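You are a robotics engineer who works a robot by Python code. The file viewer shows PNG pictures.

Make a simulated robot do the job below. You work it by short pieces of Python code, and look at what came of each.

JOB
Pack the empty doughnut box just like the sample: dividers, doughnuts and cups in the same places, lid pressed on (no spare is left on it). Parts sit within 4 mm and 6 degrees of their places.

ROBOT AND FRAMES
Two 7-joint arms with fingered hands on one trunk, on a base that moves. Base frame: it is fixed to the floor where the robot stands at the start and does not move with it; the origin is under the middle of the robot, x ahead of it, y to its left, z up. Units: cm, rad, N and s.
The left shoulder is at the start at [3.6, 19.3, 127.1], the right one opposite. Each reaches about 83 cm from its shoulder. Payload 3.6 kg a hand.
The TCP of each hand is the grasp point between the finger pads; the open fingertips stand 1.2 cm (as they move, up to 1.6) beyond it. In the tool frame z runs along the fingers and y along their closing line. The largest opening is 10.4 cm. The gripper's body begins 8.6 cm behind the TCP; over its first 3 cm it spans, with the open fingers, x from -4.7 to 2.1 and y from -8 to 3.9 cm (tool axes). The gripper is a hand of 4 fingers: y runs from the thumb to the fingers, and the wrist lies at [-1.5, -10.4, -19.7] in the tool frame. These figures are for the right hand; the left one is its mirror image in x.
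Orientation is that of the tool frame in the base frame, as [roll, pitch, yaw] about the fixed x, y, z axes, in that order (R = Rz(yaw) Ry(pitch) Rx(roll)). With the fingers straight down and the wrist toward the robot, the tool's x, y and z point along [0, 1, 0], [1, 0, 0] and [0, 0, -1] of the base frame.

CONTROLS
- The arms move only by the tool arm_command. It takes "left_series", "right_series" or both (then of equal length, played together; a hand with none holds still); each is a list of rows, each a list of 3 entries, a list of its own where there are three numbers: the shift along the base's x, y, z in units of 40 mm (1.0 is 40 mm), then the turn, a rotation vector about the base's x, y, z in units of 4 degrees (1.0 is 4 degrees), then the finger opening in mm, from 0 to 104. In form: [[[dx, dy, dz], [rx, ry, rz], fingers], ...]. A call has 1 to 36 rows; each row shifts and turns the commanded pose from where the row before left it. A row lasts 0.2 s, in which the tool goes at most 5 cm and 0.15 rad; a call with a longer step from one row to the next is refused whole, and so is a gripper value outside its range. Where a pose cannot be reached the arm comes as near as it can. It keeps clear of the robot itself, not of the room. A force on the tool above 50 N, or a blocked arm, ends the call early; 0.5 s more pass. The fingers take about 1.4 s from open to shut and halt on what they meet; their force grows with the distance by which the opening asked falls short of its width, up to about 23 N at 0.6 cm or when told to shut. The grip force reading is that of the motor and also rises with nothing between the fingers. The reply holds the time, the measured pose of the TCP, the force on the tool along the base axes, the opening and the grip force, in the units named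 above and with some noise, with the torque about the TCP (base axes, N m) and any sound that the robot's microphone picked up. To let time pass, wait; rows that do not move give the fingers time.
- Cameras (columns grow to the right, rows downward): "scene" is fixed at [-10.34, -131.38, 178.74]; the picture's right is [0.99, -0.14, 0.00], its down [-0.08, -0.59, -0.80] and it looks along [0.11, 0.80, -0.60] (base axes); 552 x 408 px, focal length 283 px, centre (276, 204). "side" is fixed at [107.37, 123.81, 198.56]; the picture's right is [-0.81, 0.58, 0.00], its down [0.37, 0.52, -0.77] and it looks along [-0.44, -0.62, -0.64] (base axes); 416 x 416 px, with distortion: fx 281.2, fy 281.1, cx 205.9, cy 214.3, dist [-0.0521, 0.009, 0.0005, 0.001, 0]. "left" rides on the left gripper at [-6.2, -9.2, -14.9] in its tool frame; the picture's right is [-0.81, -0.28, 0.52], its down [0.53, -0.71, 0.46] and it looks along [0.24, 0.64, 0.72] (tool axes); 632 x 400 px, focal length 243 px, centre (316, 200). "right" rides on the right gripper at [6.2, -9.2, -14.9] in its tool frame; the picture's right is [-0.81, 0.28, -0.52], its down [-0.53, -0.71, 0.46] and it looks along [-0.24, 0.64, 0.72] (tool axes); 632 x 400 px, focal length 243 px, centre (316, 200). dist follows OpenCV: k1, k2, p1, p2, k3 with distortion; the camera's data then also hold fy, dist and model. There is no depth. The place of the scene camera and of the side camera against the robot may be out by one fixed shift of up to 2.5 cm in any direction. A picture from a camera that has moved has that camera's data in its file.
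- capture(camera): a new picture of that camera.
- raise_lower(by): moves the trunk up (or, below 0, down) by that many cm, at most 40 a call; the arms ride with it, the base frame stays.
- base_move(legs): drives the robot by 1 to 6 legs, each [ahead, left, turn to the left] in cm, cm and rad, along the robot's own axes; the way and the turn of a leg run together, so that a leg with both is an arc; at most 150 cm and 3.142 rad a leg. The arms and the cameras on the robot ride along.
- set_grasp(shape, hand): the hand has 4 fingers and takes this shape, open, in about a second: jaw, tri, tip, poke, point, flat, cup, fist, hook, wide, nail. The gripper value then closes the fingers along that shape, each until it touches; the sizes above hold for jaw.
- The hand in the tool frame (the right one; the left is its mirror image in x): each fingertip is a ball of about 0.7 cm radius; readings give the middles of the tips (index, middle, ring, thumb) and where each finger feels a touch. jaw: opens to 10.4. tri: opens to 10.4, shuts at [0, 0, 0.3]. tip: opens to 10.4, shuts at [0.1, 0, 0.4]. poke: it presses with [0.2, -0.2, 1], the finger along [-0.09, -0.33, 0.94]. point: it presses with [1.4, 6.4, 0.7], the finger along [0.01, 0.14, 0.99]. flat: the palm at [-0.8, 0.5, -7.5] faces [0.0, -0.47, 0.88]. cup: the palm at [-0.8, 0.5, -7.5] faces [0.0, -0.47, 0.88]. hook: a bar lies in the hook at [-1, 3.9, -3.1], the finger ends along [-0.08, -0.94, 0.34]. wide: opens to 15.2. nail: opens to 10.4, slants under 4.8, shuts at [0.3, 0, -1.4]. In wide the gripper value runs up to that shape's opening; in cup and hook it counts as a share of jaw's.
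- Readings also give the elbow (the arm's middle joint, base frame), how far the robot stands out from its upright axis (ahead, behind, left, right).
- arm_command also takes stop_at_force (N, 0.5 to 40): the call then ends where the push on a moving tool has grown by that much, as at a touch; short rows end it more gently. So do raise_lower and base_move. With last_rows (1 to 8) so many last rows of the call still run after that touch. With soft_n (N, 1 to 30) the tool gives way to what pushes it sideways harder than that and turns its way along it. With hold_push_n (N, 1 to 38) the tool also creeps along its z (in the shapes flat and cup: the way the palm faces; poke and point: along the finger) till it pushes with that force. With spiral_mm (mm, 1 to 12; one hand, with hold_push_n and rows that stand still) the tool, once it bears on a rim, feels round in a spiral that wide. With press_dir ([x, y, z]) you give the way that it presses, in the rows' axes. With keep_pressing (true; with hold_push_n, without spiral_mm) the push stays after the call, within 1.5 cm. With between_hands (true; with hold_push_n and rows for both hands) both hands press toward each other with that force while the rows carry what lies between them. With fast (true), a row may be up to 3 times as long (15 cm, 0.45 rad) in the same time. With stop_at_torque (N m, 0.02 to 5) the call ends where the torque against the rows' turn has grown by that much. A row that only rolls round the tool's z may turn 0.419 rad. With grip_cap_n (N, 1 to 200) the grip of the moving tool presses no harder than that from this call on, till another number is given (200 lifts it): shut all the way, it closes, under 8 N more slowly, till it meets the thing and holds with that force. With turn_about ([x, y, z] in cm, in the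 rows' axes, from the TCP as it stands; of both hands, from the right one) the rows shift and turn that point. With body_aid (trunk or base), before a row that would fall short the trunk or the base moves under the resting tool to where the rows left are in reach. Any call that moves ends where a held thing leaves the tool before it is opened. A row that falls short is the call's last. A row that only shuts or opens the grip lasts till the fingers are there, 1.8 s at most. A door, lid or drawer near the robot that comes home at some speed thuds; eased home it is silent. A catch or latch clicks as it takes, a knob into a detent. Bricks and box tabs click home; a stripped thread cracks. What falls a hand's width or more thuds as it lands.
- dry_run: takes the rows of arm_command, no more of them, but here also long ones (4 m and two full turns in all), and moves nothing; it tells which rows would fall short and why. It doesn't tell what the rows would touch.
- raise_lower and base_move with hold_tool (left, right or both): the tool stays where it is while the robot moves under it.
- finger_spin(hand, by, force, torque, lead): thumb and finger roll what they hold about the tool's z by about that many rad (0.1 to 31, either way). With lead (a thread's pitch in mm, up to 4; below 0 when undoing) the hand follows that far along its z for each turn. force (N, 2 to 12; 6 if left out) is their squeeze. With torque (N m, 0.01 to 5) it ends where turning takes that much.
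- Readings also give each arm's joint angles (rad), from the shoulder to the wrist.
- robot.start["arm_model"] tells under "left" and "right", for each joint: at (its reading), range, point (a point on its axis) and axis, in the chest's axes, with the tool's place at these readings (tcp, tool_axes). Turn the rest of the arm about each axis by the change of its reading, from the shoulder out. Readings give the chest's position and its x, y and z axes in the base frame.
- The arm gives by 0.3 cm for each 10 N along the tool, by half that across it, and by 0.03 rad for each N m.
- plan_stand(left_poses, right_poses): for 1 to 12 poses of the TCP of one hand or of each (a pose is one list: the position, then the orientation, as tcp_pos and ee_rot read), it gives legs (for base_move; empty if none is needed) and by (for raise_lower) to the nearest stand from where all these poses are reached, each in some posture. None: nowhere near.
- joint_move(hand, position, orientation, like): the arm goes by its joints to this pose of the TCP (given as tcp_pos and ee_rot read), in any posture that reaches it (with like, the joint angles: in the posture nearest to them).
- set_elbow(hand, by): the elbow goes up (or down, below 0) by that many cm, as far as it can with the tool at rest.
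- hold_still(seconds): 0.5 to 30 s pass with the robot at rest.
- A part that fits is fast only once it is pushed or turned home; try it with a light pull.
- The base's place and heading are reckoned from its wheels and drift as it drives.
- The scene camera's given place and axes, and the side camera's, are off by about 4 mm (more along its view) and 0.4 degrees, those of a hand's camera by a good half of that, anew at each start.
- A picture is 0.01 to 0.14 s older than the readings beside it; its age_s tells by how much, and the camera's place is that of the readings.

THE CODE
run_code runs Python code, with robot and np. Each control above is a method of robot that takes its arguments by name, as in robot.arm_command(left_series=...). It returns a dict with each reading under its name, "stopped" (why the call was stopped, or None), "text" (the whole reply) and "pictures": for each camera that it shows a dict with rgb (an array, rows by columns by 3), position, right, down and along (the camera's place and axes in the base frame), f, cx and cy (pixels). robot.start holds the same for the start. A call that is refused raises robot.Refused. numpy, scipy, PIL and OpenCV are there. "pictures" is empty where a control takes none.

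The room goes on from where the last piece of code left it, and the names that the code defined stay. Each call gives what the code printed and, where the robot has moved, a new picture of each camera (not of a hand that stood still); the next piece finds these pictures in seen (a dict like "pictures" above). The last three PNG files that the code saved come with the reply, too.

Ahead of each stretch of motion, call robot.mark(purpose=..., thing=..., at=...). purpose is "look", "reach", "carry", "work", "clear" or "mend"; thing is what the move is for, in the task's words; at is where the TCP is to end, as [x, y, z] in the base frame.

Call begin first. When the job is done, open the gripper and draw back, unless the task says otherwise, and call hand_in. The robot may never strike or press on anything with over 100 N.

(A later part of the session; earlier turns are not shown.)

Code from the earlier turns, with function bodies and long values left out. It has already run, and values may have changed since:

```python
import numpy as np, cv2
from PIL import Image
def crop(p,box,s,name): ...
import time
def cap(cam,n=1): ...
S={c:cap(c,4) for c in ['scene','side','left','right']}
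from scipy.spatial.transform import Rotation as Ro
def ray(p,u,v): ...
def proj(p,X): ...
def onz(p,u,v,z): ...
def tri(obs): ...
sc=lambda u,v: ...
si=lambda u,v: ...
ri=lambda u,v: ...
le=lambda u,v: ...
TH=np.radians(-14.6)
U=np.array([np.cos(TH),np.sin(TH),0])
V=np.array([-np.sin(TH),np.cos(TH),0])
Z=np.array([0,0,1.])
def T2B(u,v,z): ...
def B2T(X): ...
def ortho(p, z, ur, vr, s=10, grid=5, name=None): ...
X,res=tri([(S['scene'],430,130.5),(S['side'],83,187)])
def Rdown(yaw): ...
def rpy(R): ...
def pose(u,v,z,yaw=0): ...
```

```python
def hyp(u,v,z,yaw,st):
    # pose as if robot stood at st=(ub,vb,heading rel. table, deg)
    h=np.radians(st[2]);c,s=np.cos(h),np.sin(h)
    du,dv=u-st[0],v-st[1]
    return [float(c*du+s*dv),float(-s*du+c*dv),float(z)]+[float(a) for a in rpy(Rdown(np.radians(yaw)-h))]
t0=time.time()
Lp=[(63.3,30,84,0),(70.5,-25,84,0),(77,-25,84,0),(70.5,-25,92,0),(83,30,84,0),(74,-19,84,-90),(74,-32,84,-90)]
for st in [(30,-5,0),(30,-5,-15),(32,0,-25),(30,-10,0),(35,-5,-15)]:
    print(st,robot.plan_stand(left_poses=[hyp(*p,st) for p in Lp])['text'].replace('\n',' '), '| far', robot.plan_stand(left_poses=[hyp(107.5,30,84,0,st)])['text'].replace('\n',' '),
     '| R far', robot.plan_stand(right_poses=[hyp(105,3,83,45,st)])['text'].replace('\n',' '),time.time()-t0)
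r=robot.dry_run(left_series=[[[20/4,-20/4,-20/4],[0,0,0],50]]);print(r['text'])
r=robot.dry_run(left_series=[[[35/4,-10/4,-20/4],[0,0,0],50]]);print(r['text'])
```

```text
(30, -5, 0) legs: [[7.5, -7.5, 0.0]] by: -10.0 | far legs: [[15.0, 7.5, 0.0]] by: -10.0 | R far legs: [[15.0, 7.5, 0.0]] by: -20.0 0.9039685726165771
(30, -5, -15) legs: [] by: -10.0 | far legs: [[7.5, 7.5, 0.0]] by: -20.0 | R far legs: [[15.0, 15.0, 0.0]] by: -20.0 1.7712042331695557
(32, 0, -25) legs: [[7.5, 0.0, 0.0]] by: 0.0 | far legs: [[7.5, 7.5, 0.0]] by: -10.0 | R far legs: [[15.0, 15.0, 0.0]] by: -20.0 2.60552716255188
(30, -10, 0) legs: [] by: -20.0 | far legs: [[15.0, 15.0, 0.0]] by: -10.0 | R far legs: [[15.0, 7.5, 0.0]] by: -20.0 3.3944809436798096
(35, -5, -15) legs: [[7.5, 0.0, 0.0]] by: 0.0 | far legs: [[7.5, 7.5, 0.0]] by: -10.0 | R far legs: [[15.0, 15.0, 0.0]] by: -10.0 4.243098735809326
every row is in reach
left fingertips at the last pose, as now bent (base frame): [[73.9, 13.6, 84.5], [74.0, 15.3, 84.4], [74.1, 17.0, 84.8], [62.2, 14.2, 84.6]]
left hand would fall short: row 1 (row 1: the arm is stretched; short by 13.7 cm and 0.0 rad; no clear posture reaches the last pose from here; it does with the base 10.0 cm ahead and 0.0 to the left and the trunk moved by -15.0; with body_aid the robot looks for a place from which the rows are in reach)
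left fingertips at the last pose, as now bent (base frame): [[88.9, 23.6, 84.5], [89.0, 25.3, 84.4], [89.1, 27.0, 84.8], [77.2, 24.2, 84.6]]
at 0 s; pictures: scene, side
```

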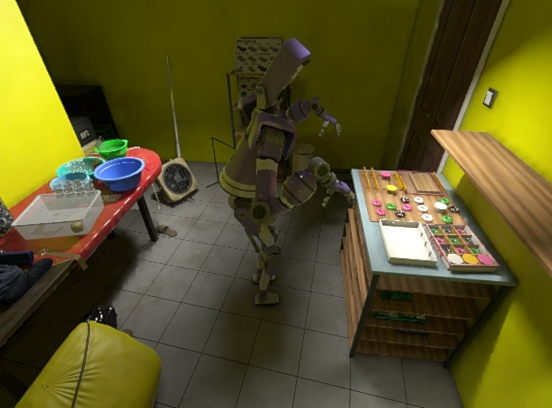

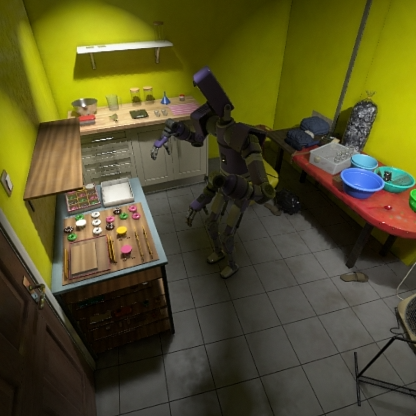

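```python
for z in [84]:
  for x in np.arange(66,92,2.):
    r=robot.plan_stand(left_poses=[[float(x),20.8,float(z),np.pi,0,np.pi/2]])
    print(z,x,r['text'].replace('\n',' '))
for x in [70,72,74,76,78,80]:
    r=robot.dry_run(left_series=[[[(x-48.06)/4,(20.8-34.09)/4,-20.6/4],[0,0,0],50]]);print(x,r['text'].split('\n')[0])
```

```text
84 66.0 legs: [] by: -20.0
84 68.0 legs: [[7.5, 0.0, 0.0]] by: -10.0
84 70.0 legs: [[7.5, 0.0, 0.0]] by: -10.0
84 72.0 legs: [[7.5, 0.0, 0.0]] by: -10.0
84 74.0 legs: [[7.5, 0.0, 0.0]] by: -20.0
84 76.0 legs: [[15.0, 0.0, 0.0]] by: -10.0
84 78.0 legs: [[15.0, 0.0, 0.0]] by: -10.0
84 80.0 legs: [[15.0, 0.0, 0.0]] by: -20.0
84 82.0 legs: [[15.0, 0.0, 0.0]] by: -20.0
84 84.0 legs: [[22.5, 0.0, 0.0]] by: -10.0
84 86.0 legs: [[22.5, 0.0, 0.0]] by: -10.0
84 88.0 legs: [[22.5, 0.0, 0.0]] by: -20.0
84 90.0 legs: [[22.5, 0.0, 0.0]] by: -20.0
70 left hand would fall short: row 1 (row 1: the arm is stretched; short by 0.4 cm and 0.0 rad; the last pose is in reach with the trunk moved by -10.0 cm; with body_aid the robot looks for a place from which the rows are in reach)
72 left hand would fall short: row 1 (row 1: the arm is stretched; short by 2.4 cm and 0.0 rad; the last pose is in reach with the trunk moved by -10.0 cm; with body_aid the robot looks for a place from which the rows are in reach)
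74 left hand would fall short: row 1 (row 1: the arm is stretched; short by 4.6 cm and 0.0 rad; the last pose is in reach with the trunk moved by -5.0 cm; with body_aid the robot looks for a place from which the rows are in reach)
76 left hand would fall short: row 1 (row 1: the arm is stretched; short by 6.7 cm and 0.0 rad; the last pose is in reach with the trunk moved by -10.0 cm; with body_aid the robot looks for a place from which the rows are in reach)
78 left hand would fall short: row 1 (row 1: the arm is stretched; short by 8.7 cm and 0.0 rad; the last pose is in reach with the trunk moved by -15.0 cm; with body_aid the robot looks for a place from which the rows are in reach)
80 left hand would fall short: row 1 (row 1: the arm is stretched; short by 10.8 cm and 0.0 rad; the last pose is in reach with the trunk moved by -25.0 cm; with body_aid the robot looks for a place from which the rows are in reach)
at 0 s; pictures: scene, side
```

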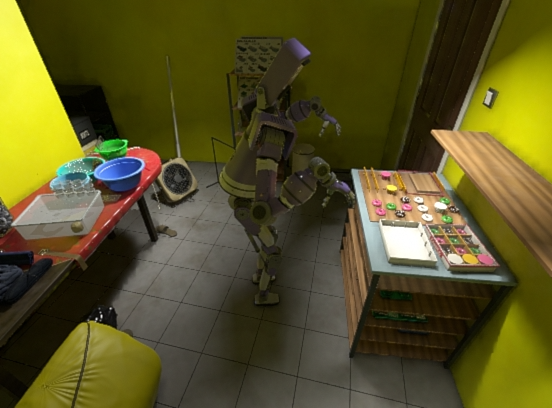

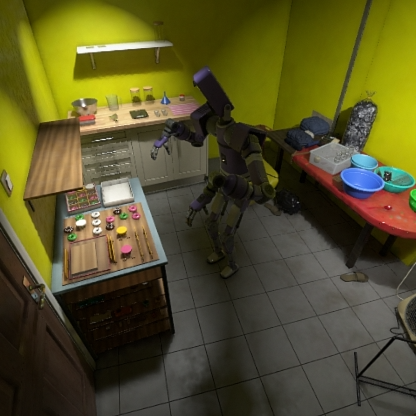

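```python
def ony(p,u,v,y):
    o,d=ray(p,u,v); return o+d*(y-o[1])/d[1]
for n,(a,b),y in [('hip',(210,775),-16),('knee',(335,955),-14),('kneefront',(366,945),-11),('ankle',(300,1100),-11),('toe',(357,1125),-13),('heel',(258,1130),-13),('headfront',(485,140),0)]:
    print(n,ony(S['scene'],190+a/4,20+b/4,y).round(1))
print(B2T(onz(S['left'],335+198/5,1003/5,80.8)),B2T(onz(S['left'],335+1480/5,512/5,80.8)))
print('shelf under table',B2T(tri([(S['scene'],340+160/6,150+890/6),(S['right'],100+0,0)])[0]))
AM=robot.start['arm_model']
def fk(hand,q):
    m=AM[hand]; R=np.eye(3); t=np.zeros(3); pts=[];axs=[]
    for i in range(7):
        a=np.array(m['axis'][i],float);a/=np.linalg.norm(a);p=np.array(m['point'][i],float)
        pts.append(R@p+t);axs.append(R@a)
        Ri=Ro.from_rotvec(a*(q[i]-m['at'][i])).as_matrix()
        t=t+R@(p-Ri@p); R=R@Ri
    return R@np.array(m['tcp'])+t, R@np.array(m['tool_axes']).T, np.array(pts),np.array(axs)
st=robot.start
C=np.array(st['chest axes']).T; cp=np.array(st['chest position'])
for h in ['left','right']:
    p,R,pts,_=fk(h,st[h+'_joint angles']); print(C@p+cp,(C@R).round(3),(pts@C.T+cp).round(1))
```

```text
hip [-11.4 -16.   87.9]
knee [  5.  -14.   49.6]
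kneefront [ 10.2 -11.   47.8]
ankle [ -1.  -11.   10.5]
toe [  8.8 -13.    4.2]
heel [ -8.7 -13.    6.3]
headfront [ 23.5   0.  158. ]
[55.48356206 45.94892013 80.8       ] [56.61658441 10.02702493 80.8       ]
shelf under table [ 18.5641975  -81.30597193 141.21      ]
[ 48.09418829  34.15759416 104.85966346] [[-0.     1.     0.002]
 [ 1.     0.     0.001]
 [ 0.001  0.002 -1.   ]] [[  3.7  12.4 127.1]
 [  3.7  19.2 127.1]
 [  5.8  26.8 122.1]
 [ 13.4  44.4 111.3]
 [ 22.3  43.1 114.8]
 [ 37.6  35.6 124.6]
 [ 40.9  35.6 120.2]]
[ 30.25067964 -36.16864274 102.96476047] [[ 0.     1.    -0.001]
 [ 1.    -0.    -0.001]
 [-0.001 -0.001 -1.   ]] [[  3.7 -12.6 127.1]
 [  3.7 -19.4 127.1]
 [  1.1 -25.1 120.2]
 [ -2.6 -40.2 104.5]
 [  5.6 -41.  109.7]
 [ 19.8 -37.6 122.7]
 [ 23.1 -37.7 118.3]]
at 0 s; pictures: none, as the robot has not moved
```

```python
import io,contextlib
def Rof(e): return Ro.from_euler('xyz',e).as_matrix()
def longrows(p0,R0,way,g=40):
    rows=[]
    for p,R in way:
        rv=Ro.from_matrix(R@R0.T).as_rotvec()
        rows.append([list((np.array(p)-p0)/4),list(np.degrees(rv)/4),g]);p0=np.array(p);R0=R
    return rows
def hy(u,v,z,yaw,stn):
    a=hyp(u,v,z,yaw,stn);return np.array(a[:3]),Rof(a[3:])
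def test(hand,pts,stn):
    rows=longrows(np.array(st[hand+'_tcp_pos']),Rof(st[hand+'_ee_rot']),[hy(*p,stn) for p in pts])
    return robot.dry_run(**{hand+'_series':rows})['text'].split('\n')[0][:260]
for stn in [(34,-4,-12),(36,-6,-8),(34,-8,0),(36,0,-20),(33,-6,-15)]:
    print(stn)
    print('  long',test('left',[(63.3,30,95,0),(63.3,30,84,0),(63.3,30,92,0),(77,-25.5,92,0),(77,-25.5,84,0),(77,-25.5,92,0),(70.5,-25.5,92,0),(70.5,-25.5,84,0)],stn))
    print('  short',test('left',[(83,30,95,0),(83,30,84,0),(83,30,92,0),(74,-32,92,-90),(74,-32,84,-90),(74,-19,84,-90)],stn))
    print('  far',test('left',[(83,30,95,0),(107.5,30,84,0)],stn))
    print('  R',test('right',[(78,-48,92,45),(65,4,90,45),(65,4,83,45),(67,-16,83,45),(67,-35,83,45),(80,-35,83,45),(99,-6,83,45),(106,3,83,45)],stn))
```

```text
(34, -4, -12)
  long left hand would fall short: row 4, 5, 6, 7, 8 (row 4: joint 4 at its end (1 is at the shoulder); short by 53.7 cm and 0.0 rad; another posture of the arm reaches the last pose; with body_aid the robot looks for a place from which the rows are in reach)
  short every row is in reach
  far left hand would fall short: row 2 (row 2: the arm is stretched; short by 2.5 cm and 0.0 rad; the last pose is in reach with the trunk moved by -15.0 cm; with body_aid the robot looks for a place from which the rows are in reach)
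  R right hand would fall short: row 7, 8 (row 7: the arm is stretched; short by 7.4 cm and 0.0 rad; no clear posture reaches the last pose from here; it does with the base 7.1 cm ahead and 7.1 to the left and the trunk moved by -15.0; with body_aid the robot look
(36, -6, -8)
  long left hand would fall short: row 4, 5, 6, 7, 8 (row 4: joint 4 at its end (1 is at the shoulder); short by 52.6 cm and 0.0 rad; another posture of the arm reaches the last pose; with body_aid the robot looks for a place from which the rows are in reach)
  short every row is in reach
  far left hand would fall short: row 2 (row 2: the arm is stretched; short by 2.4 cm and 0.0 rad; the last pose is in reach with the trunk moved by -15.0 cm; with body_aid the robot looks for a place from which the rows are in reach)
  R right hand would fall short: row 7, 8 (row 7: the arm is stretched; short by 2.6 cm and 0.0 rad; the last pose is in reach with the trunk moved by -30.0 cm; with body_aid the robot looks for a place from which the rows are in reach)
(34, -8, 0)
  long every row is in reach
  short every row is in reach
  far left hand would fall short: row 2 (row 2: the arm is stretched; short by 7.1 cm and 0.0 rad; the last pose is in reach with the trunk moved by -15.0 cm; with body_aid the robot looks for a place from which the rows are in reach)
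  R right hand would fall short: row 7, 8 (row 7: the arm is stretched; short by 1.9 cm and 0.0 rad; the last pose is in reach with the trunk moved by -25.0 cm; with body_aid the robot looks for a place from which the rows are in reach)
(36, 0, -20)
  long left hand would fall short: row 1, 2, 3, 4, 5, 6, 7, 8 (row 1: joint 4 at its end (1 is at the shoulder); short by 15.5 cm and 0.175 rad; another posture of the arm reaches the last pose; with body_aid the robot looks for a place from which the rows are in rea
  short every row is in reach
  far every row is in reach
  R right hand would fall short: row 7, 8 (row 7: the arm is stretched; short by 8.8 cm and 0.0 rad; no clear posture reaches the last pose from here; it does with the base 7.1 cm ahead and 7.1 to the left and the trunk moved by -15.0; with body_aid the robot look
(33, -6, -15)
  long left hand would fall short: row 4, 5, 6, 7, 8 (row 4: joint 4 at its end (1 is at the shoulder); short by 50.8 cm and 0.0 rad; another posture of the arm reaches the last pose; with body_aid the robot looks for a place from which the rows are in reach)
  short every row is in reach
  far left hand would fall short: row 2 (row 2: the arm is stretched; short by 3.4 cm and 0.0 rad; the last pose is in reach with the trunk moved by -15.0 cm; with body_aid the robot looks for a place from which the rows are in reach)
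  R right hand would fall short: row 7, 8 (row 7: the arm is stretched; short by 10.8 cm and 0.0 rad; no clear posture reaches the last pose from here; it does with the base 7.1 cm ahead and 7.1 to the left and the trunk moved by -30.0; with body_aid the robot loo
at 0 s; pictures: scene, side
```

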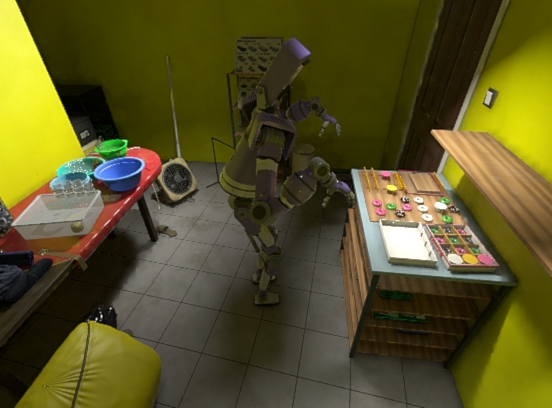

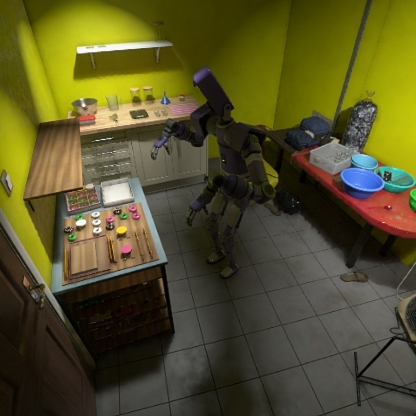

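```python
for stn in [(34,-5,-8),(33,-6,-5),(35,-5,-5),(36,-4,-8),(37,-2,-10)]:
    print(stn)
    print('  long',test('left',[(63.3,30,95,0),(63.3,30,84,0),(63.3,30,89,0),(75,18,91,0),(80,0,91,0),(77,-25.5,91,0),(77,-25.5,84,0),(77,-25.5,91,0),(70.5,-25.5,91,0),(70.5,-25.5,84,0)],stn))
    print('  far',test('left',[(83,30,95,0),(107.5,30,84,0)],stn)[:120])
    print('  R',test('right',[(78,-48,92,45),(65,4,88,45),(65,4,83,45),(67,-16,83,45),(67,-35,83,45),(80,-35,83,45),(99,-6,83,0),(106,3,83,0)],stn)[:150])
```

```text
(34, -5, -8)
  long every row is in reach
  far left hand would fall short: row 2 (row 2: the arm is stretched; short by 3.9 cm and 0.0 rad; the last pose is in reach w
  R right hand would fall short: row 7, 8 (row 7: the arm is stretched; short by 1.3 cm and 0.035 rad; the last pose is in reach with the trunk moved by -
(33, -6, -5)
  long every row is in reach
  far left hand would fall short: row 2 (row 2: the arm is stretched; short by 5.9 cm and 0.0 rad; the last pose is in reach w
  R right hand would fall short: row 7, 8 (row 7: the arm is stretched; short by 1.6 cm and 0.035 rad; no clear posture reaches the last pose from here; i
(35, -5, -5)
  long every row is in reach
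  far left hand would fall short: row 2 (row 2: the arm is stretched; short by 3.8 cm and 0.0 rad; the last pose is in reach w
  R right hand would fall short: row 8 (row 8: the arm is stretched; short by 10.4 cm and 0.0 rad; the last pose is in reach with the trunk moved by -20.0
(36, -4, -8)
  long left hand would fall short: row 1 (row 1: joint 4 at its end (1 is at the shoulder); short by 4.3 cm and 0.017 rad; another posture of the arm reaches the last pose; with body_aid the robot looks for a place from which the rows are in reach)
  far left hand would fall short: row 2 (row 2: the arm is stretched; short by 1.7 cm and 0.0 rad; the last pose is in reach w
  R right hand would fall short: row 8 (row 8: the arm is stretched; short by 10.1 cm and 0.0 rad; the last pose is in reach with the trunk moved by -20.0
(37, -2, -10)
  long left hand would fall short: row 1, 2 (row 1: joint 4 at its end (1 is at the shoulder); short by 9.6 cm and 0.07 rad; another posture of the arm reaches the last pose; with body_aid the robot looks for a place from which the rows are in reach)
  far every row is in reach
  R right hand would fall short: row 8 (row 8: the arm is stretched; short by 9.0 cm and 0.0 rad; the last pose is in reach with the trunk moved by -15.0
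at 0 s; pictures: scene, side
```

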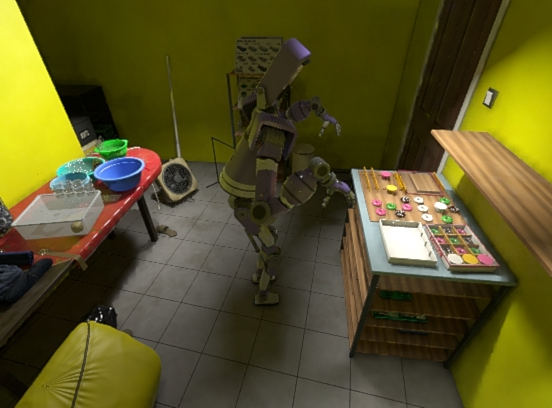

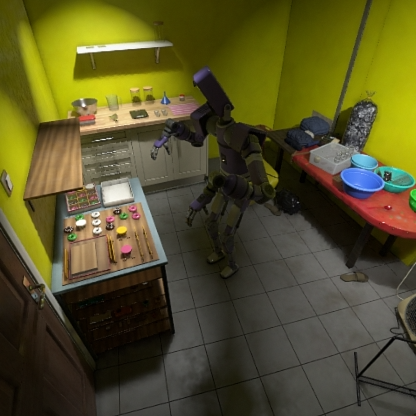

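```python
from scipy.interpolate import PchipInterpolator
from scipy.spatial.transform import Slerp
LAST=dict(robot.start)
CMD={h:[np.array(st[h+'_tcp_pos']),Rdown(0),104.] for h in ['left','right']}
def upd(r):
    global LAST
    LAST=r; return r
def meas(h,r=None):
    r=r or LAST
    return np.array(r[h+'_tcp_pos']),Rof(r[h+'_ee_rot'])
def show(r,hands=('left','right')):
    print('t',r.get('time'),'stopped:',r['stopped'])
    for h in hands:
        p,R=meas(h,r); y=R[:,1]
        print(' ',h,'T',B2T(p).round(2),'yaw %.2f'%np.degrees(np.arctan2(y@V,y@U)),'zax',B2T(R[:,2]).round(3),'F',B2T(r[h+'_wrist_force']).round(1),'M',B2T(r[h+'_moment']).round(2),'w',r[h+'_grip_width'],'gf',r[h+'_finger_force'])
    known=('time','left_','right_','trunk','robot x','stands','chest')
    for l in r['text'].split('\n'):
        if not l.startswith(known) or 'touch' in l: print('  |',l)
def mkrows(h,way,n=None,vmax=3.6,wmax=0.12,ease=True):
    # way: list of (pos, R, grip) ; smooth path from commanded pose
    p0,R0,g0=CMD[h]
    Ps=[p0]+[np.array(w[0],float) for w in way];Rs=[R0]+[w[1] for w in way];Gs=[g0]+[w[2] for w in way]
    d=[max(np.linalg.norm(Ps[i+1]-Ps[i])/vmax,Ro.from_matrix(Rs[i+1]@Rs[i].T).magnitude()/wmax,0.3) for i in range(len(way))]
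    s=np.r_[0,np.cumsum(d)]
    Pt=PchipInterpolator(s,B2T(np.array(Ps)));Sl=Slerp(s,Ro.from_matrix(np.array(Rs)))
    N=n or max(2,int(np.ceil(s[-1]*1.15+(1.5 if ease else 0))))
    while True:
        w=np.ones(N)
        if ease and N>=4:
            w[0]=.45;w[-1]=.3;w[-2]=.7
        t=np.r_[0,np.cumsum(w)];t=np.clip(t/t[-1]*s[-1],0,s[-1])
        pp=np.array([T2B(*a) for a in Pt(t)]);rr=Sl(t);gg=np.interp(t,s,Gs)
        dp=np.diff(pp,axis=0);dr=(rr[1:]*rr[:-1].inv()).as_rotvec()
        if n or (np.linalg.norm(dp,axis=1).max()<4.9 and np.linalg.norm(dr,axis=1).max()<0.148): break
        N+=1
    return [[[float(a) for a in dp[i]/4],[float(a) for a in np.degrees(dr[i])/4],float(gg[i+1])] for i in range(N)]
def go(left=None,right=None,dry=False,n=None,vmax=3.6,wmax=0.12,ease=True,tail=0,quiet=False,**kw):
    W={h:w for h,w in (('left',left),('right',right)) if w}
    N=n or max(len(mkrows(h,w,None,vmax,wmax,ease)) for h,w in W.items())
    ser={h+'_series':mkrows(h,w,N,vmax,wmax,ease)+[[[0,0,0],[0,0,0],float(w[-1][2])]]*tail for h,w in W.items()}
    if dry:
        r=robot.dry_run(**ser);print(N,'rows:',r['text'].split('\n')[0]);return r
    r=upd(robot.arm_command(**ser,**kw))
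    for h,w in W.items():
        if r['stopped'] or 'hold_push_n' in kw or 'soft_n' in kw:
            p,R=meas(h,r);CMD[h]=[p,R if r['stopped'] else w[-1][1],w[-1][2]]
        else: CMD[h]=[np.array(w[-1][0],float),w[-1][1],w[-1][2]]
    if not quiet: show(r,W.keys())
    return r
def WP(u,v,z,yaw,g): return (T2B(u,v,z),Rdown(TH+np.radians(yaw)),g)
STN=(34.5,-5,-6)
Lw=[hy(68,30,96,0,STN)+(104,)];Rw=[hy(80,-49,93,65,STN)+(104,)]
go(Lw,Rw,dry=True)
# arc leg
tgt=T2B(STN[0],STN[1],0)[:2]; th=TH+np.radians(STN[2])
Vm=np.array([[np.sin(th)/th,-(1-np.cos(th))/th],[(1-np.cos(th))/th,np.sin(th)/th]])
leg=np.linalg.solve(Vm,tgt);print(tgt,th,leg)
for i in range(3):
    r=robot.capture(camera='left');p=r['pictures']['left'];print(r.keys(),p['position'],p['along'])
```

```text
14 rows: every row is in reach
[ 32.12561959 -13.53493871] -0.35953782591083194 [34.21196652 -7.61363366]
dict_keys(['stopped', 'text', 'taken', 'pictures']) [ 38.83  28.15 119.74] [ 0.6452  0.2449 -0.7238]
dict_keys(['stopped', 'text', 'taken', 'pictures']) [ 38.83  28.15 119.74] [ 0.6452  0.2449 -0.7238]
dict_keys(['stopped', 'text', 'taken', 'pictures']) [ 38.83  28.15 119.74] [ 0.6452  0.2449 -0.7238]
at 0 s; pictures: scene, side
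```

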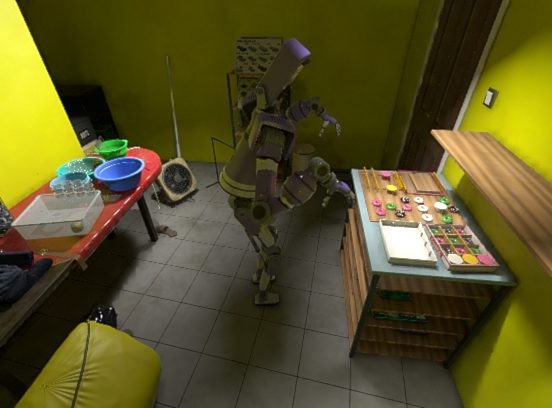

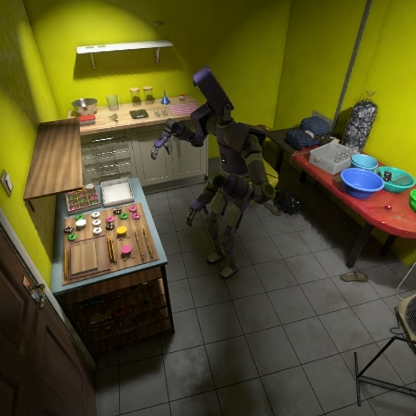

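```python
robot.mark(purpose='reach',thing='first long divider',at=[float(a) for a in T2B(68,30,96)])
upd(robot.set_grasp(shape='tri',hand='left'))
Lw=[hy(68,30,96,0,STN)+(32,)];Rw=[hy(80,-49,93,65,STN)+(104,)]
r=go(Lw,Rw)
r=upd(robot.base_move(legs=[[float(leg[0]),float(leg[1]),float(th)]]))
print(r['text']);show(r)
```

```text
t 4.2 stopped: None
  left T [18.8  44.77 96.26] yaw 20.40 zax [-0.002  0.001 -1.   ] F [-0.2  0.4  1.6] M [-0.01  0.04  0.  ] w 3.15 gf 0.2
  right T [ 58.11 -25.01  93.08] yaw 85.54 zax [-0.004  0.006 -1.   ] F [-0. -1.  0.] M [ 0.02 -0.01 -0.02] w 10.39 gf 0.1
  | left joints allow a turn about the tool's z of: [3.84, -1.047]
  | right joints allow a turn about the tool's z of: [4.189, -0.524]
time: 10.9
left_tcp_pos: [69.08, 15.57, 96.15]
left_ee_rot: [-3.138, -0.003, 1.347]
left_wrist_force: [1.1, -0.5, 0.3]
left_moment: [-0.03, 0.02, -0.02]
left_grip_width: 3.28
left_finger_force: 0.2
left_shape: tri
left_fingertips: [[-0.89, 2.36, 0.39], [0.86, 2.28, 0.4], [2.54, -0.76, -5.49], [0.07, -2.45, 0.32]]
left_joint angles: [-0.365, 0.686, 0.684, 2.395, 0.82, -1.3, 0.234]
left_elbow: [33.81, 29.54, 107.41]
right_tcp_pos: [63.7, -64.52, 93.1]
right_ee_rot: [3.141, -0.004, 2.481]
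right_wrist_force: [-0.3, 0.8, 1.0]
right_moment: [0.01, 0.02, 0.02]
right_grip_width: 10.39
right_finger_force: 0.2
right_shape: jaw
right_fingertips: [[0.64, 5.75, 0.25], [-1.03, 6.01, 0.4], [-2.78, 5.9, 0.0], [0.07, -5.91, 0.19]]
right_joint angles: [0.979, 0.763, -0.213, 1.004, 1.368, -1.627, -1.419]
right_elbow: [35.15, -56.47, 111.13]
trunk travel left (down, up): [-49.4, 4.2]
robot x, y, heading: [28.89, -11.31, -0.326]
stands out: [55.8, 26.0, 47.8, 56.4]
chest position: [30.38, -12.17, 127.56]
chest axes: [[0.909, -0.3065, -0.2826], [0.3195, 0.9476, 0.0], [0.2678, -0.0903, 0.9592]]
stops so far: 1
stopped in leg 1: the robot was blocked (the scanner: something stands in the base's way); the commanded pose is now the measured one
t 10.9 stopped: stopped in leg 1: the robot was blocked (the scanner: something stands in the base's way); the commanded pose is now the measured one
  left T [62.92 32.48 96.15] yaw 1.78 zax [-0.004  0.003 -1.   ] F [ 1.2 -0.2  0.3] M [-0.03  0.01 -0.02] w 3.28 gf 0.2
  right T [ 77.91 -46.38  93.1 ] yaw 66.75 zax [-0.003  0.002 -1.   ] F [-0.5  0.7  1. ] M [0.   0.02 0.02] w 10.39 gf 0.2
  | stops so far: 1
  | stopped in leg 1: the robot was blocked (the scanner: something stands in the base's way); the commanded pose is now the measured one
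at 11 s; pictures: scene, right, left, side
```

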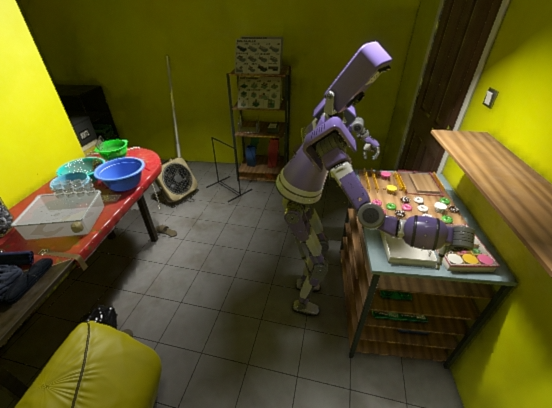

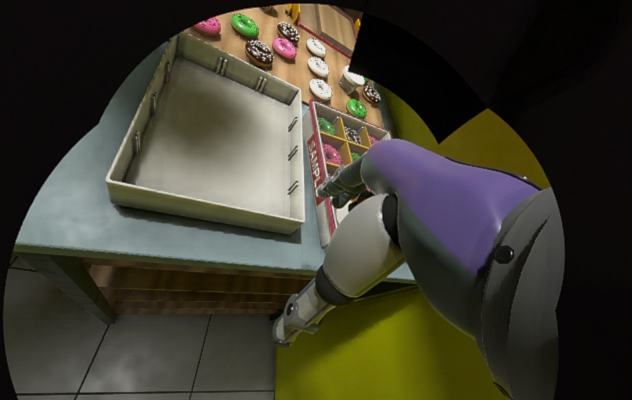

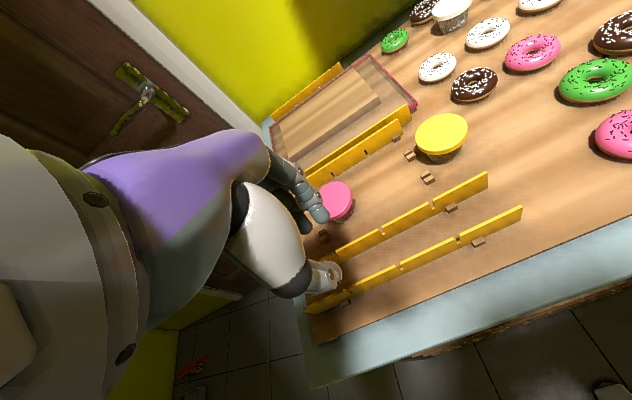

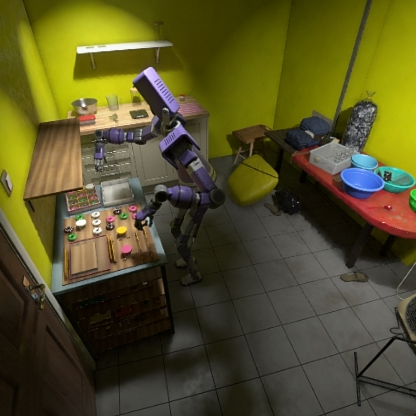

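```python
def sync():
    for h in CMD:
        p,R=meas(h);CMD[h][0]=p;CMD[h][1]=R
sync()
VIEWS={}
def snap(name,cams=('left','right'),n=4):
    out={}
    for c in cams:
        p=cap(c,n)
        if c in('left','right'):
            p['tcp']=meas(c);p['q']=LAST[c+'_joint angles'];p['tips']=LAST[c+'_fingertips']
        VIEWS[name+c[0].upper() if c in('left','right') else name+c]=p;out[c]=p
    return out
for c in ['left','right']:
    S[c]['tcp']=meas(c,robot.start);VIEWS['s0'+c[0].upper()]=S[c]
s1=snap('s1',('left','right','scene','side'))
crop(s1['right'],(95,0,400,260),5,'a.png')
crop(s1['left'],(255,40,545,350),4,'b.png')
for nm in ['s0L','s1L','s0R','s1R']:
    p=VIEWS[nm];t,R=p['tcp'];print(nm,(R.T@(p['position']-t)).round(2),(R.T@p['along']).round(4),(R.T@p['right']).round(4))
```

```text
s0L [ -5.95  -9.25 -15.09] [0.2454 0.6462 0.7228] [-0.81   -0.2728  0.519 ]
s1L [ -6.17  -9.25 -14.99] [0.2403 0.6467 0.7238] [-0.8115 -0.2751  0.5154]
s0R [  6.22  -9.06 -15.  ] [-0.2429  0.6448  0.7248] [-0.81    0.2765 -0.5172]
s1R [  6.33  -9.1  -14.92] [-0.2441  0.6463  0.723 ] [-0.8091  0.2752 -0.5192]
at 11 s; pictures: a.png, b.png
```

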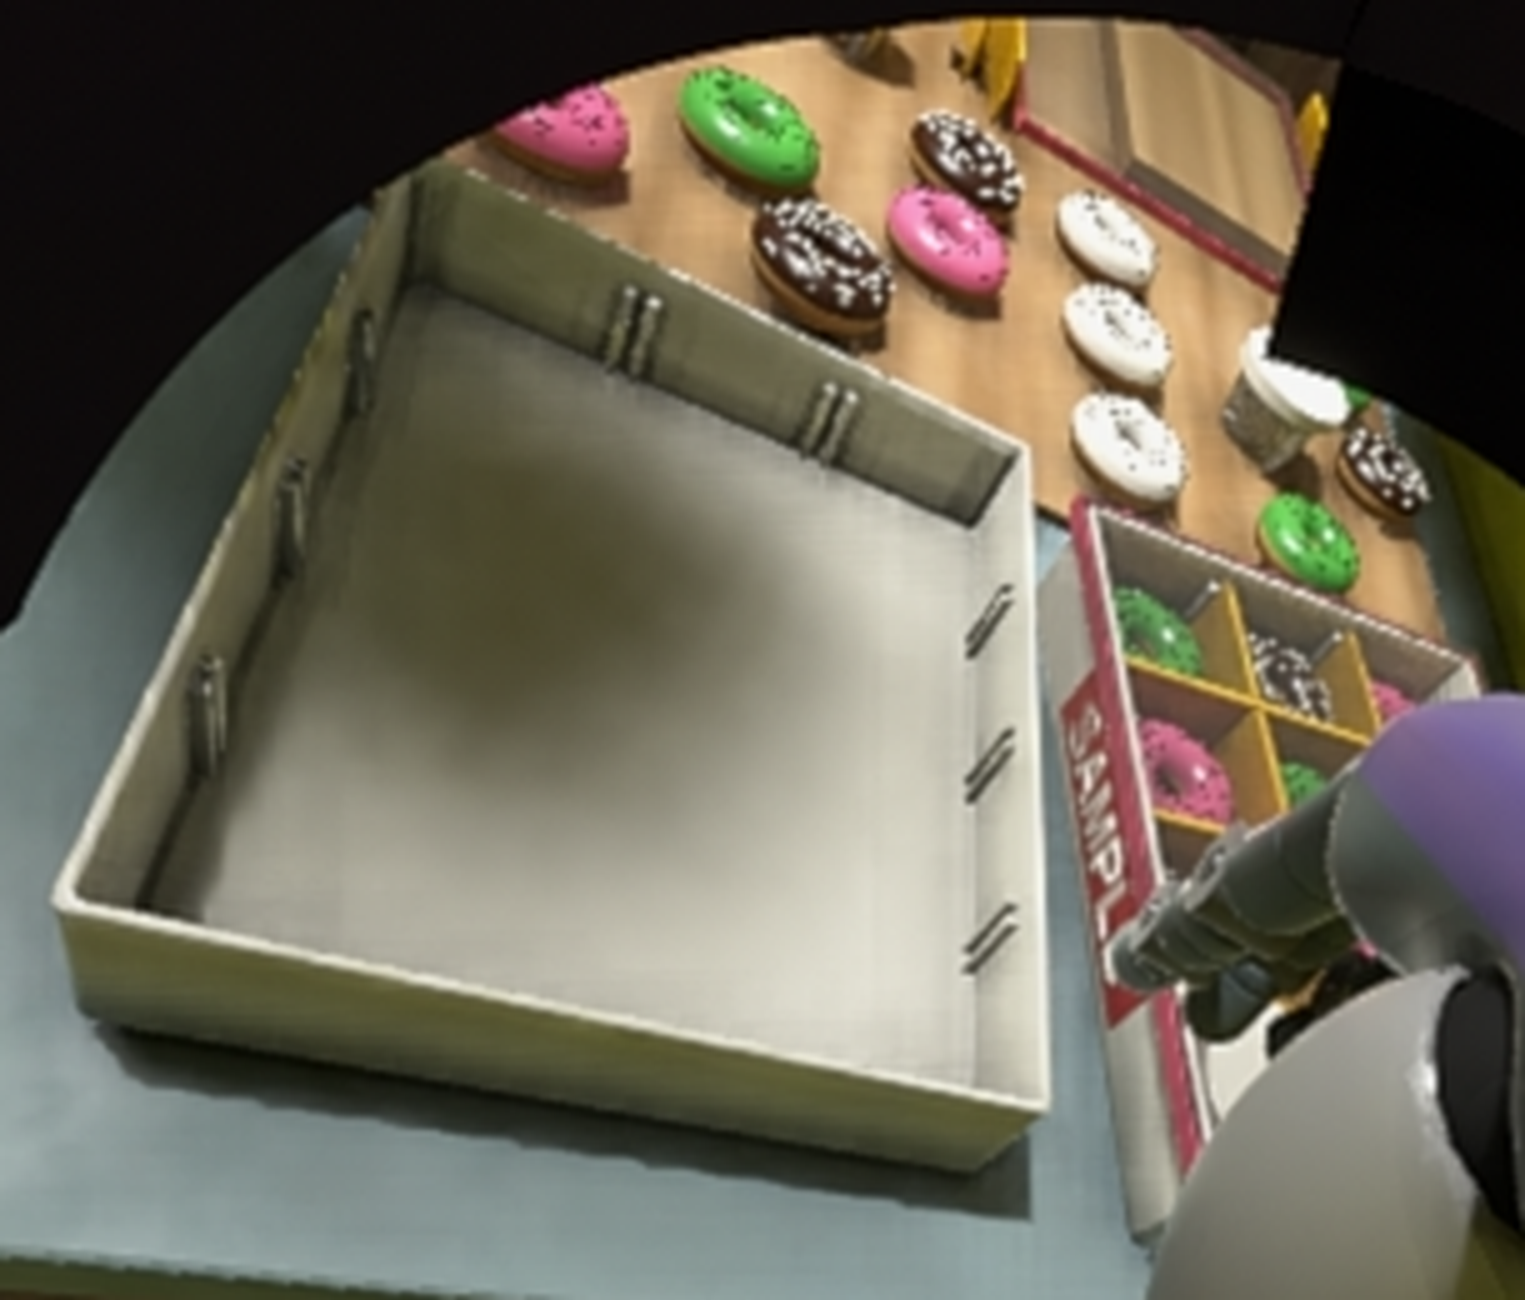

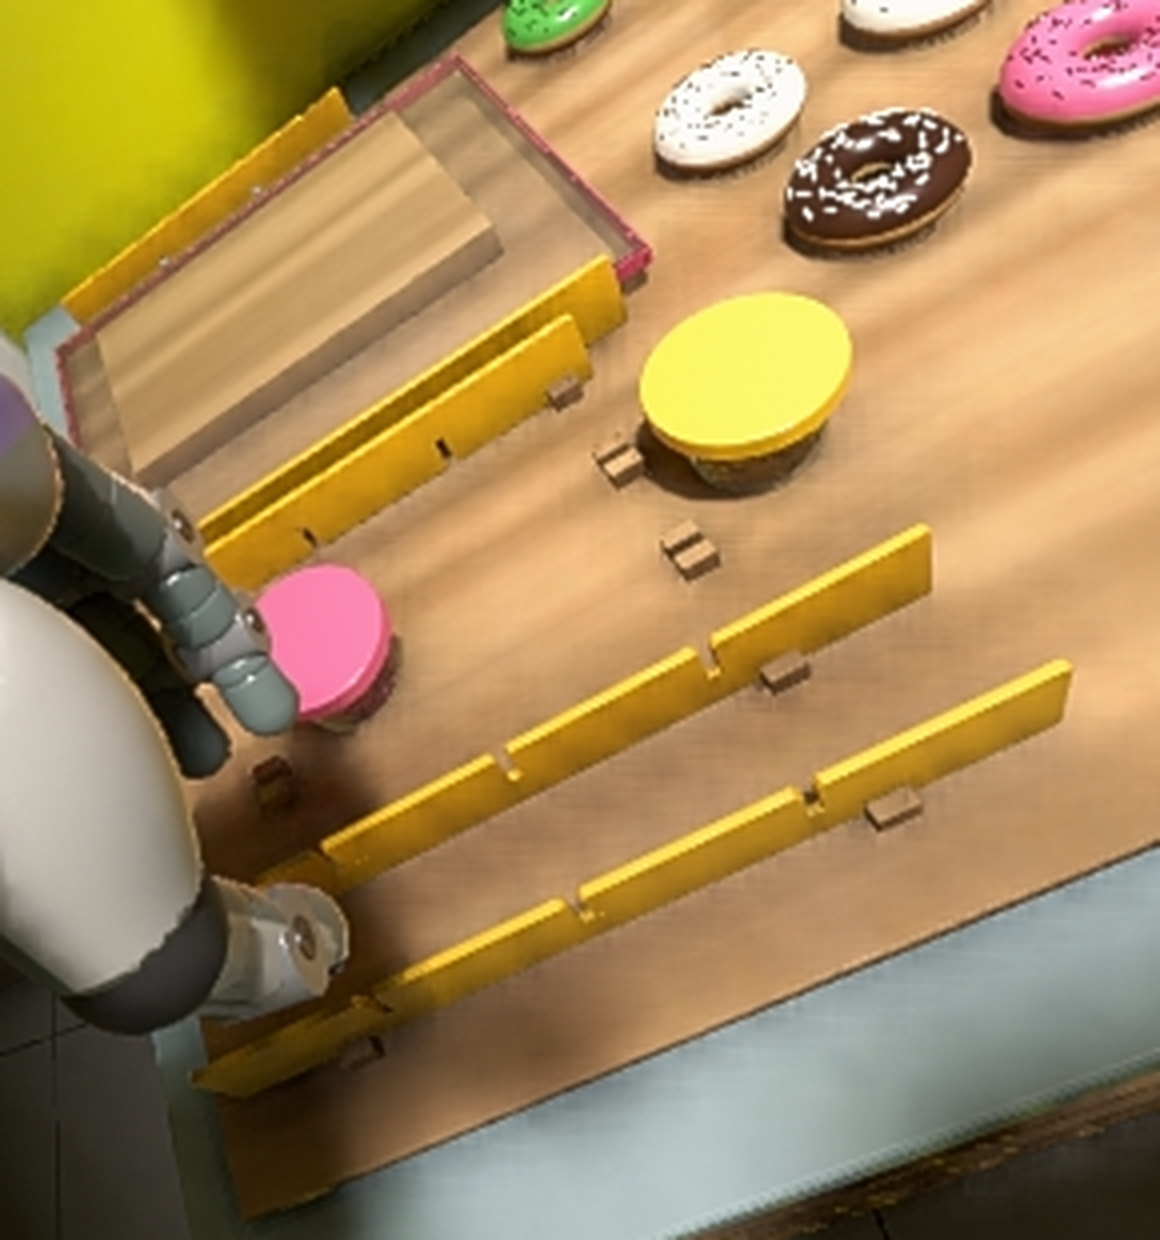

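```python
l1=lambda u,v:(s1['left'],255+u/4,40+v/4)
r1=lambda u,v:(s1['right'],95+u/5,v/5)
l0=lambda u,v:(S['left'],360+u/8,40+v/8)
def tt(obs):
    X,res=tri(obs);return B2T(X).round(2),res
print('L1 right top',tt([l1(1066,662),l0(1445,327)]))
print('L1 right bottom',tt([l1(1063,720),l0(1432,462)]))
print('L1 left top',tt([l1(193,1078),l0(138,888)]))
print('L2 right top',tt([l1(926,526),l0(1305,194)]))
print('L1 slot1',tt([l1(806,783),l0(1060,490)]),'slot2',tt([l1(571,895),l0(712,643)]),'slot3',tt([l1(371,993),l0(402,775)]))
print('L2 slot1',tt([l1(702,643),l0(953,355)]),'slot2',tt([l1(498,752),l0(635,505)]))
for n,a in dict(L1r=(1066,662),L1s1=(806,783),L1s2=(571,895),L1s3=(371,993),L1l=(193,1078),L2r=(926,526),L2s1=(702,643),L2s2=(498,752),S1r=(570,315),S2r=(606,257),S3r=(335,89),S3l=(62,300)).items():
    print(n,B2T(onz(*l1(*a),84.25)).round(2))
print('box NL',tt([r1(412,160),ri(693,555)]),'FL',tt([r1(1026,447),ri(877,442)]))
for z in [85.0,85.5]:
  print(z,[B2T(onz(*r1(*a),z)).round(2)[:2] for a in [(412,158),(1028,445),(1047,1110),(58,900)]])
print([B2T(onz(*r1(*a),80.8)).round(2)[:2] for a in [(82,1005),(972,1170)]])
print([B2T(onz(*r1(*a),81.0)).round(2)[:2] for a in [(412,283),(975,527),(610,370),(637,380),(803,457),(828,467),(968,642),(968,657),(967,785),(967,802),(965,953),(965,972)]])
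```

```text
L1 right top (array([63.29, 16.73, 84.38]), [0.3, 0.3])
L1 right bottom (array([63.13, 16.61, 81.1 ]), [0.3, 0.3])
L1 left top (array([63.74, 42.35, 83.94]), [0.22, 0.22])
L2 right top (array([68.15, 16.67, 84.32]), [0.33, 0.33])
L1 slot1 (array([63.54, 22.89, 84.13]), [0.29, 0.29]) slot2 (array([63.7 , 29.43, 83.88]), [0.23, 0.23]) slot3 (array([63.77, 35.99, 83.8 ]), [0.29, 0.29])
L2 slot1 (array([68.5 , 22.85, 83.99]), [0.31, 0.31]) slot2 (array([68.64, 29.39, 83.82]), [0.23, 0.23])
L1r [63.25 16.39 84.25]
L1s1 [63.37 22.64 84.25]
L1s2 [63.43 29.18 84.25]
L1s3 [63.43 35.56 84.25]
L1l [63.48 41.94 84.25]
L2r [68.09 16.31 84.25]
L2s1 [68.21 22.61 84.25]
L2s2 [68.26 29.15 84.25]
S1r [82.59 19.38 84.25]
S2r [84.14 17.09 84.25]
S3r [107.42  20.54  84.25]
S3l [107.7   39.54  84.25]
box NL (array([ 63.4 , -12.88,  84.09]), [0.37, 0.37]) FL (array([ 82.87, -13.03,  84.17]), [0.12, 0.12])
85.0 [array([ 63.45, -14.88]), array([ 82.35, -14.43]), array([ 81.82, -39.9 ]), array([ 62.92, -39.46])]
85.5 [array([ 63.56, -15.69]), array([ 82.05, -15.25]), array([ 81.54, -40.17]), array([ 63.04, -39.74])]
[array([ 62.88, -39.3 ]), array([ 81.86, -39.83])]
[array([ 63.72, -14.37]), array([ 82.25, -14.31]), array([ 69.35, -14.41]), array([ 70.18, -14.32]), array([ 75.71, -14.57]), array([ 76.6 , -14.52]), array([ 81.89, -20.44]), array([ 81.88, -21.15]), array([ 81.78, -26.83]), array([ 81.77, -27.52]), array([ 81.64, -33.18]), array([ 81.63, -33.83])]
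at 11 s; pictures: none, as the robot has not moved
```

```python
robot.mark(purpose='reach',thing='first long divider',at=[float(a) for a in T2B(63.4,31.5,83.4)])
CMD['left'][2]=32
r=go([WP(63.4,31.5,87.5,-0.5,26)],vmax=2.5)
s2=snap('s2',('left',))
p=s2['left'];t,R=p['tcp'];print((R.T@(p['position']-t)).round(2),(R.T@p['along']).round(4),(R.T@p['right']).round(4),p['tips'])
crop(p,(180,60,632,380),3,'a.png')
```

```text
t 12.5 stopped: None
  left T [63.49 31.56 87.55] yaw -0.34 zax [ 0.002  0.004 -1.   ] F [ 0.2 -0.7 -0.3] M [ 0.02  0.01 -0.01] w 2.6 gf 0.0
  | left joints allow a turn about the tool's z of: [3.665, -4.712]
  | stops so far: 1
[ -6.08  -9.29 -14.99] [0.2423 0.6439 0.7257] [-0.8115 -0.2754  0.5154] [[-0.9, 2.12, 0.39], [0.97, 1.96, 0.36], [2.54, -0.76, -5.49], [-0.06, -2.05, 0.32]]
at 13 s; pictures: scene, left, side, a.png
```

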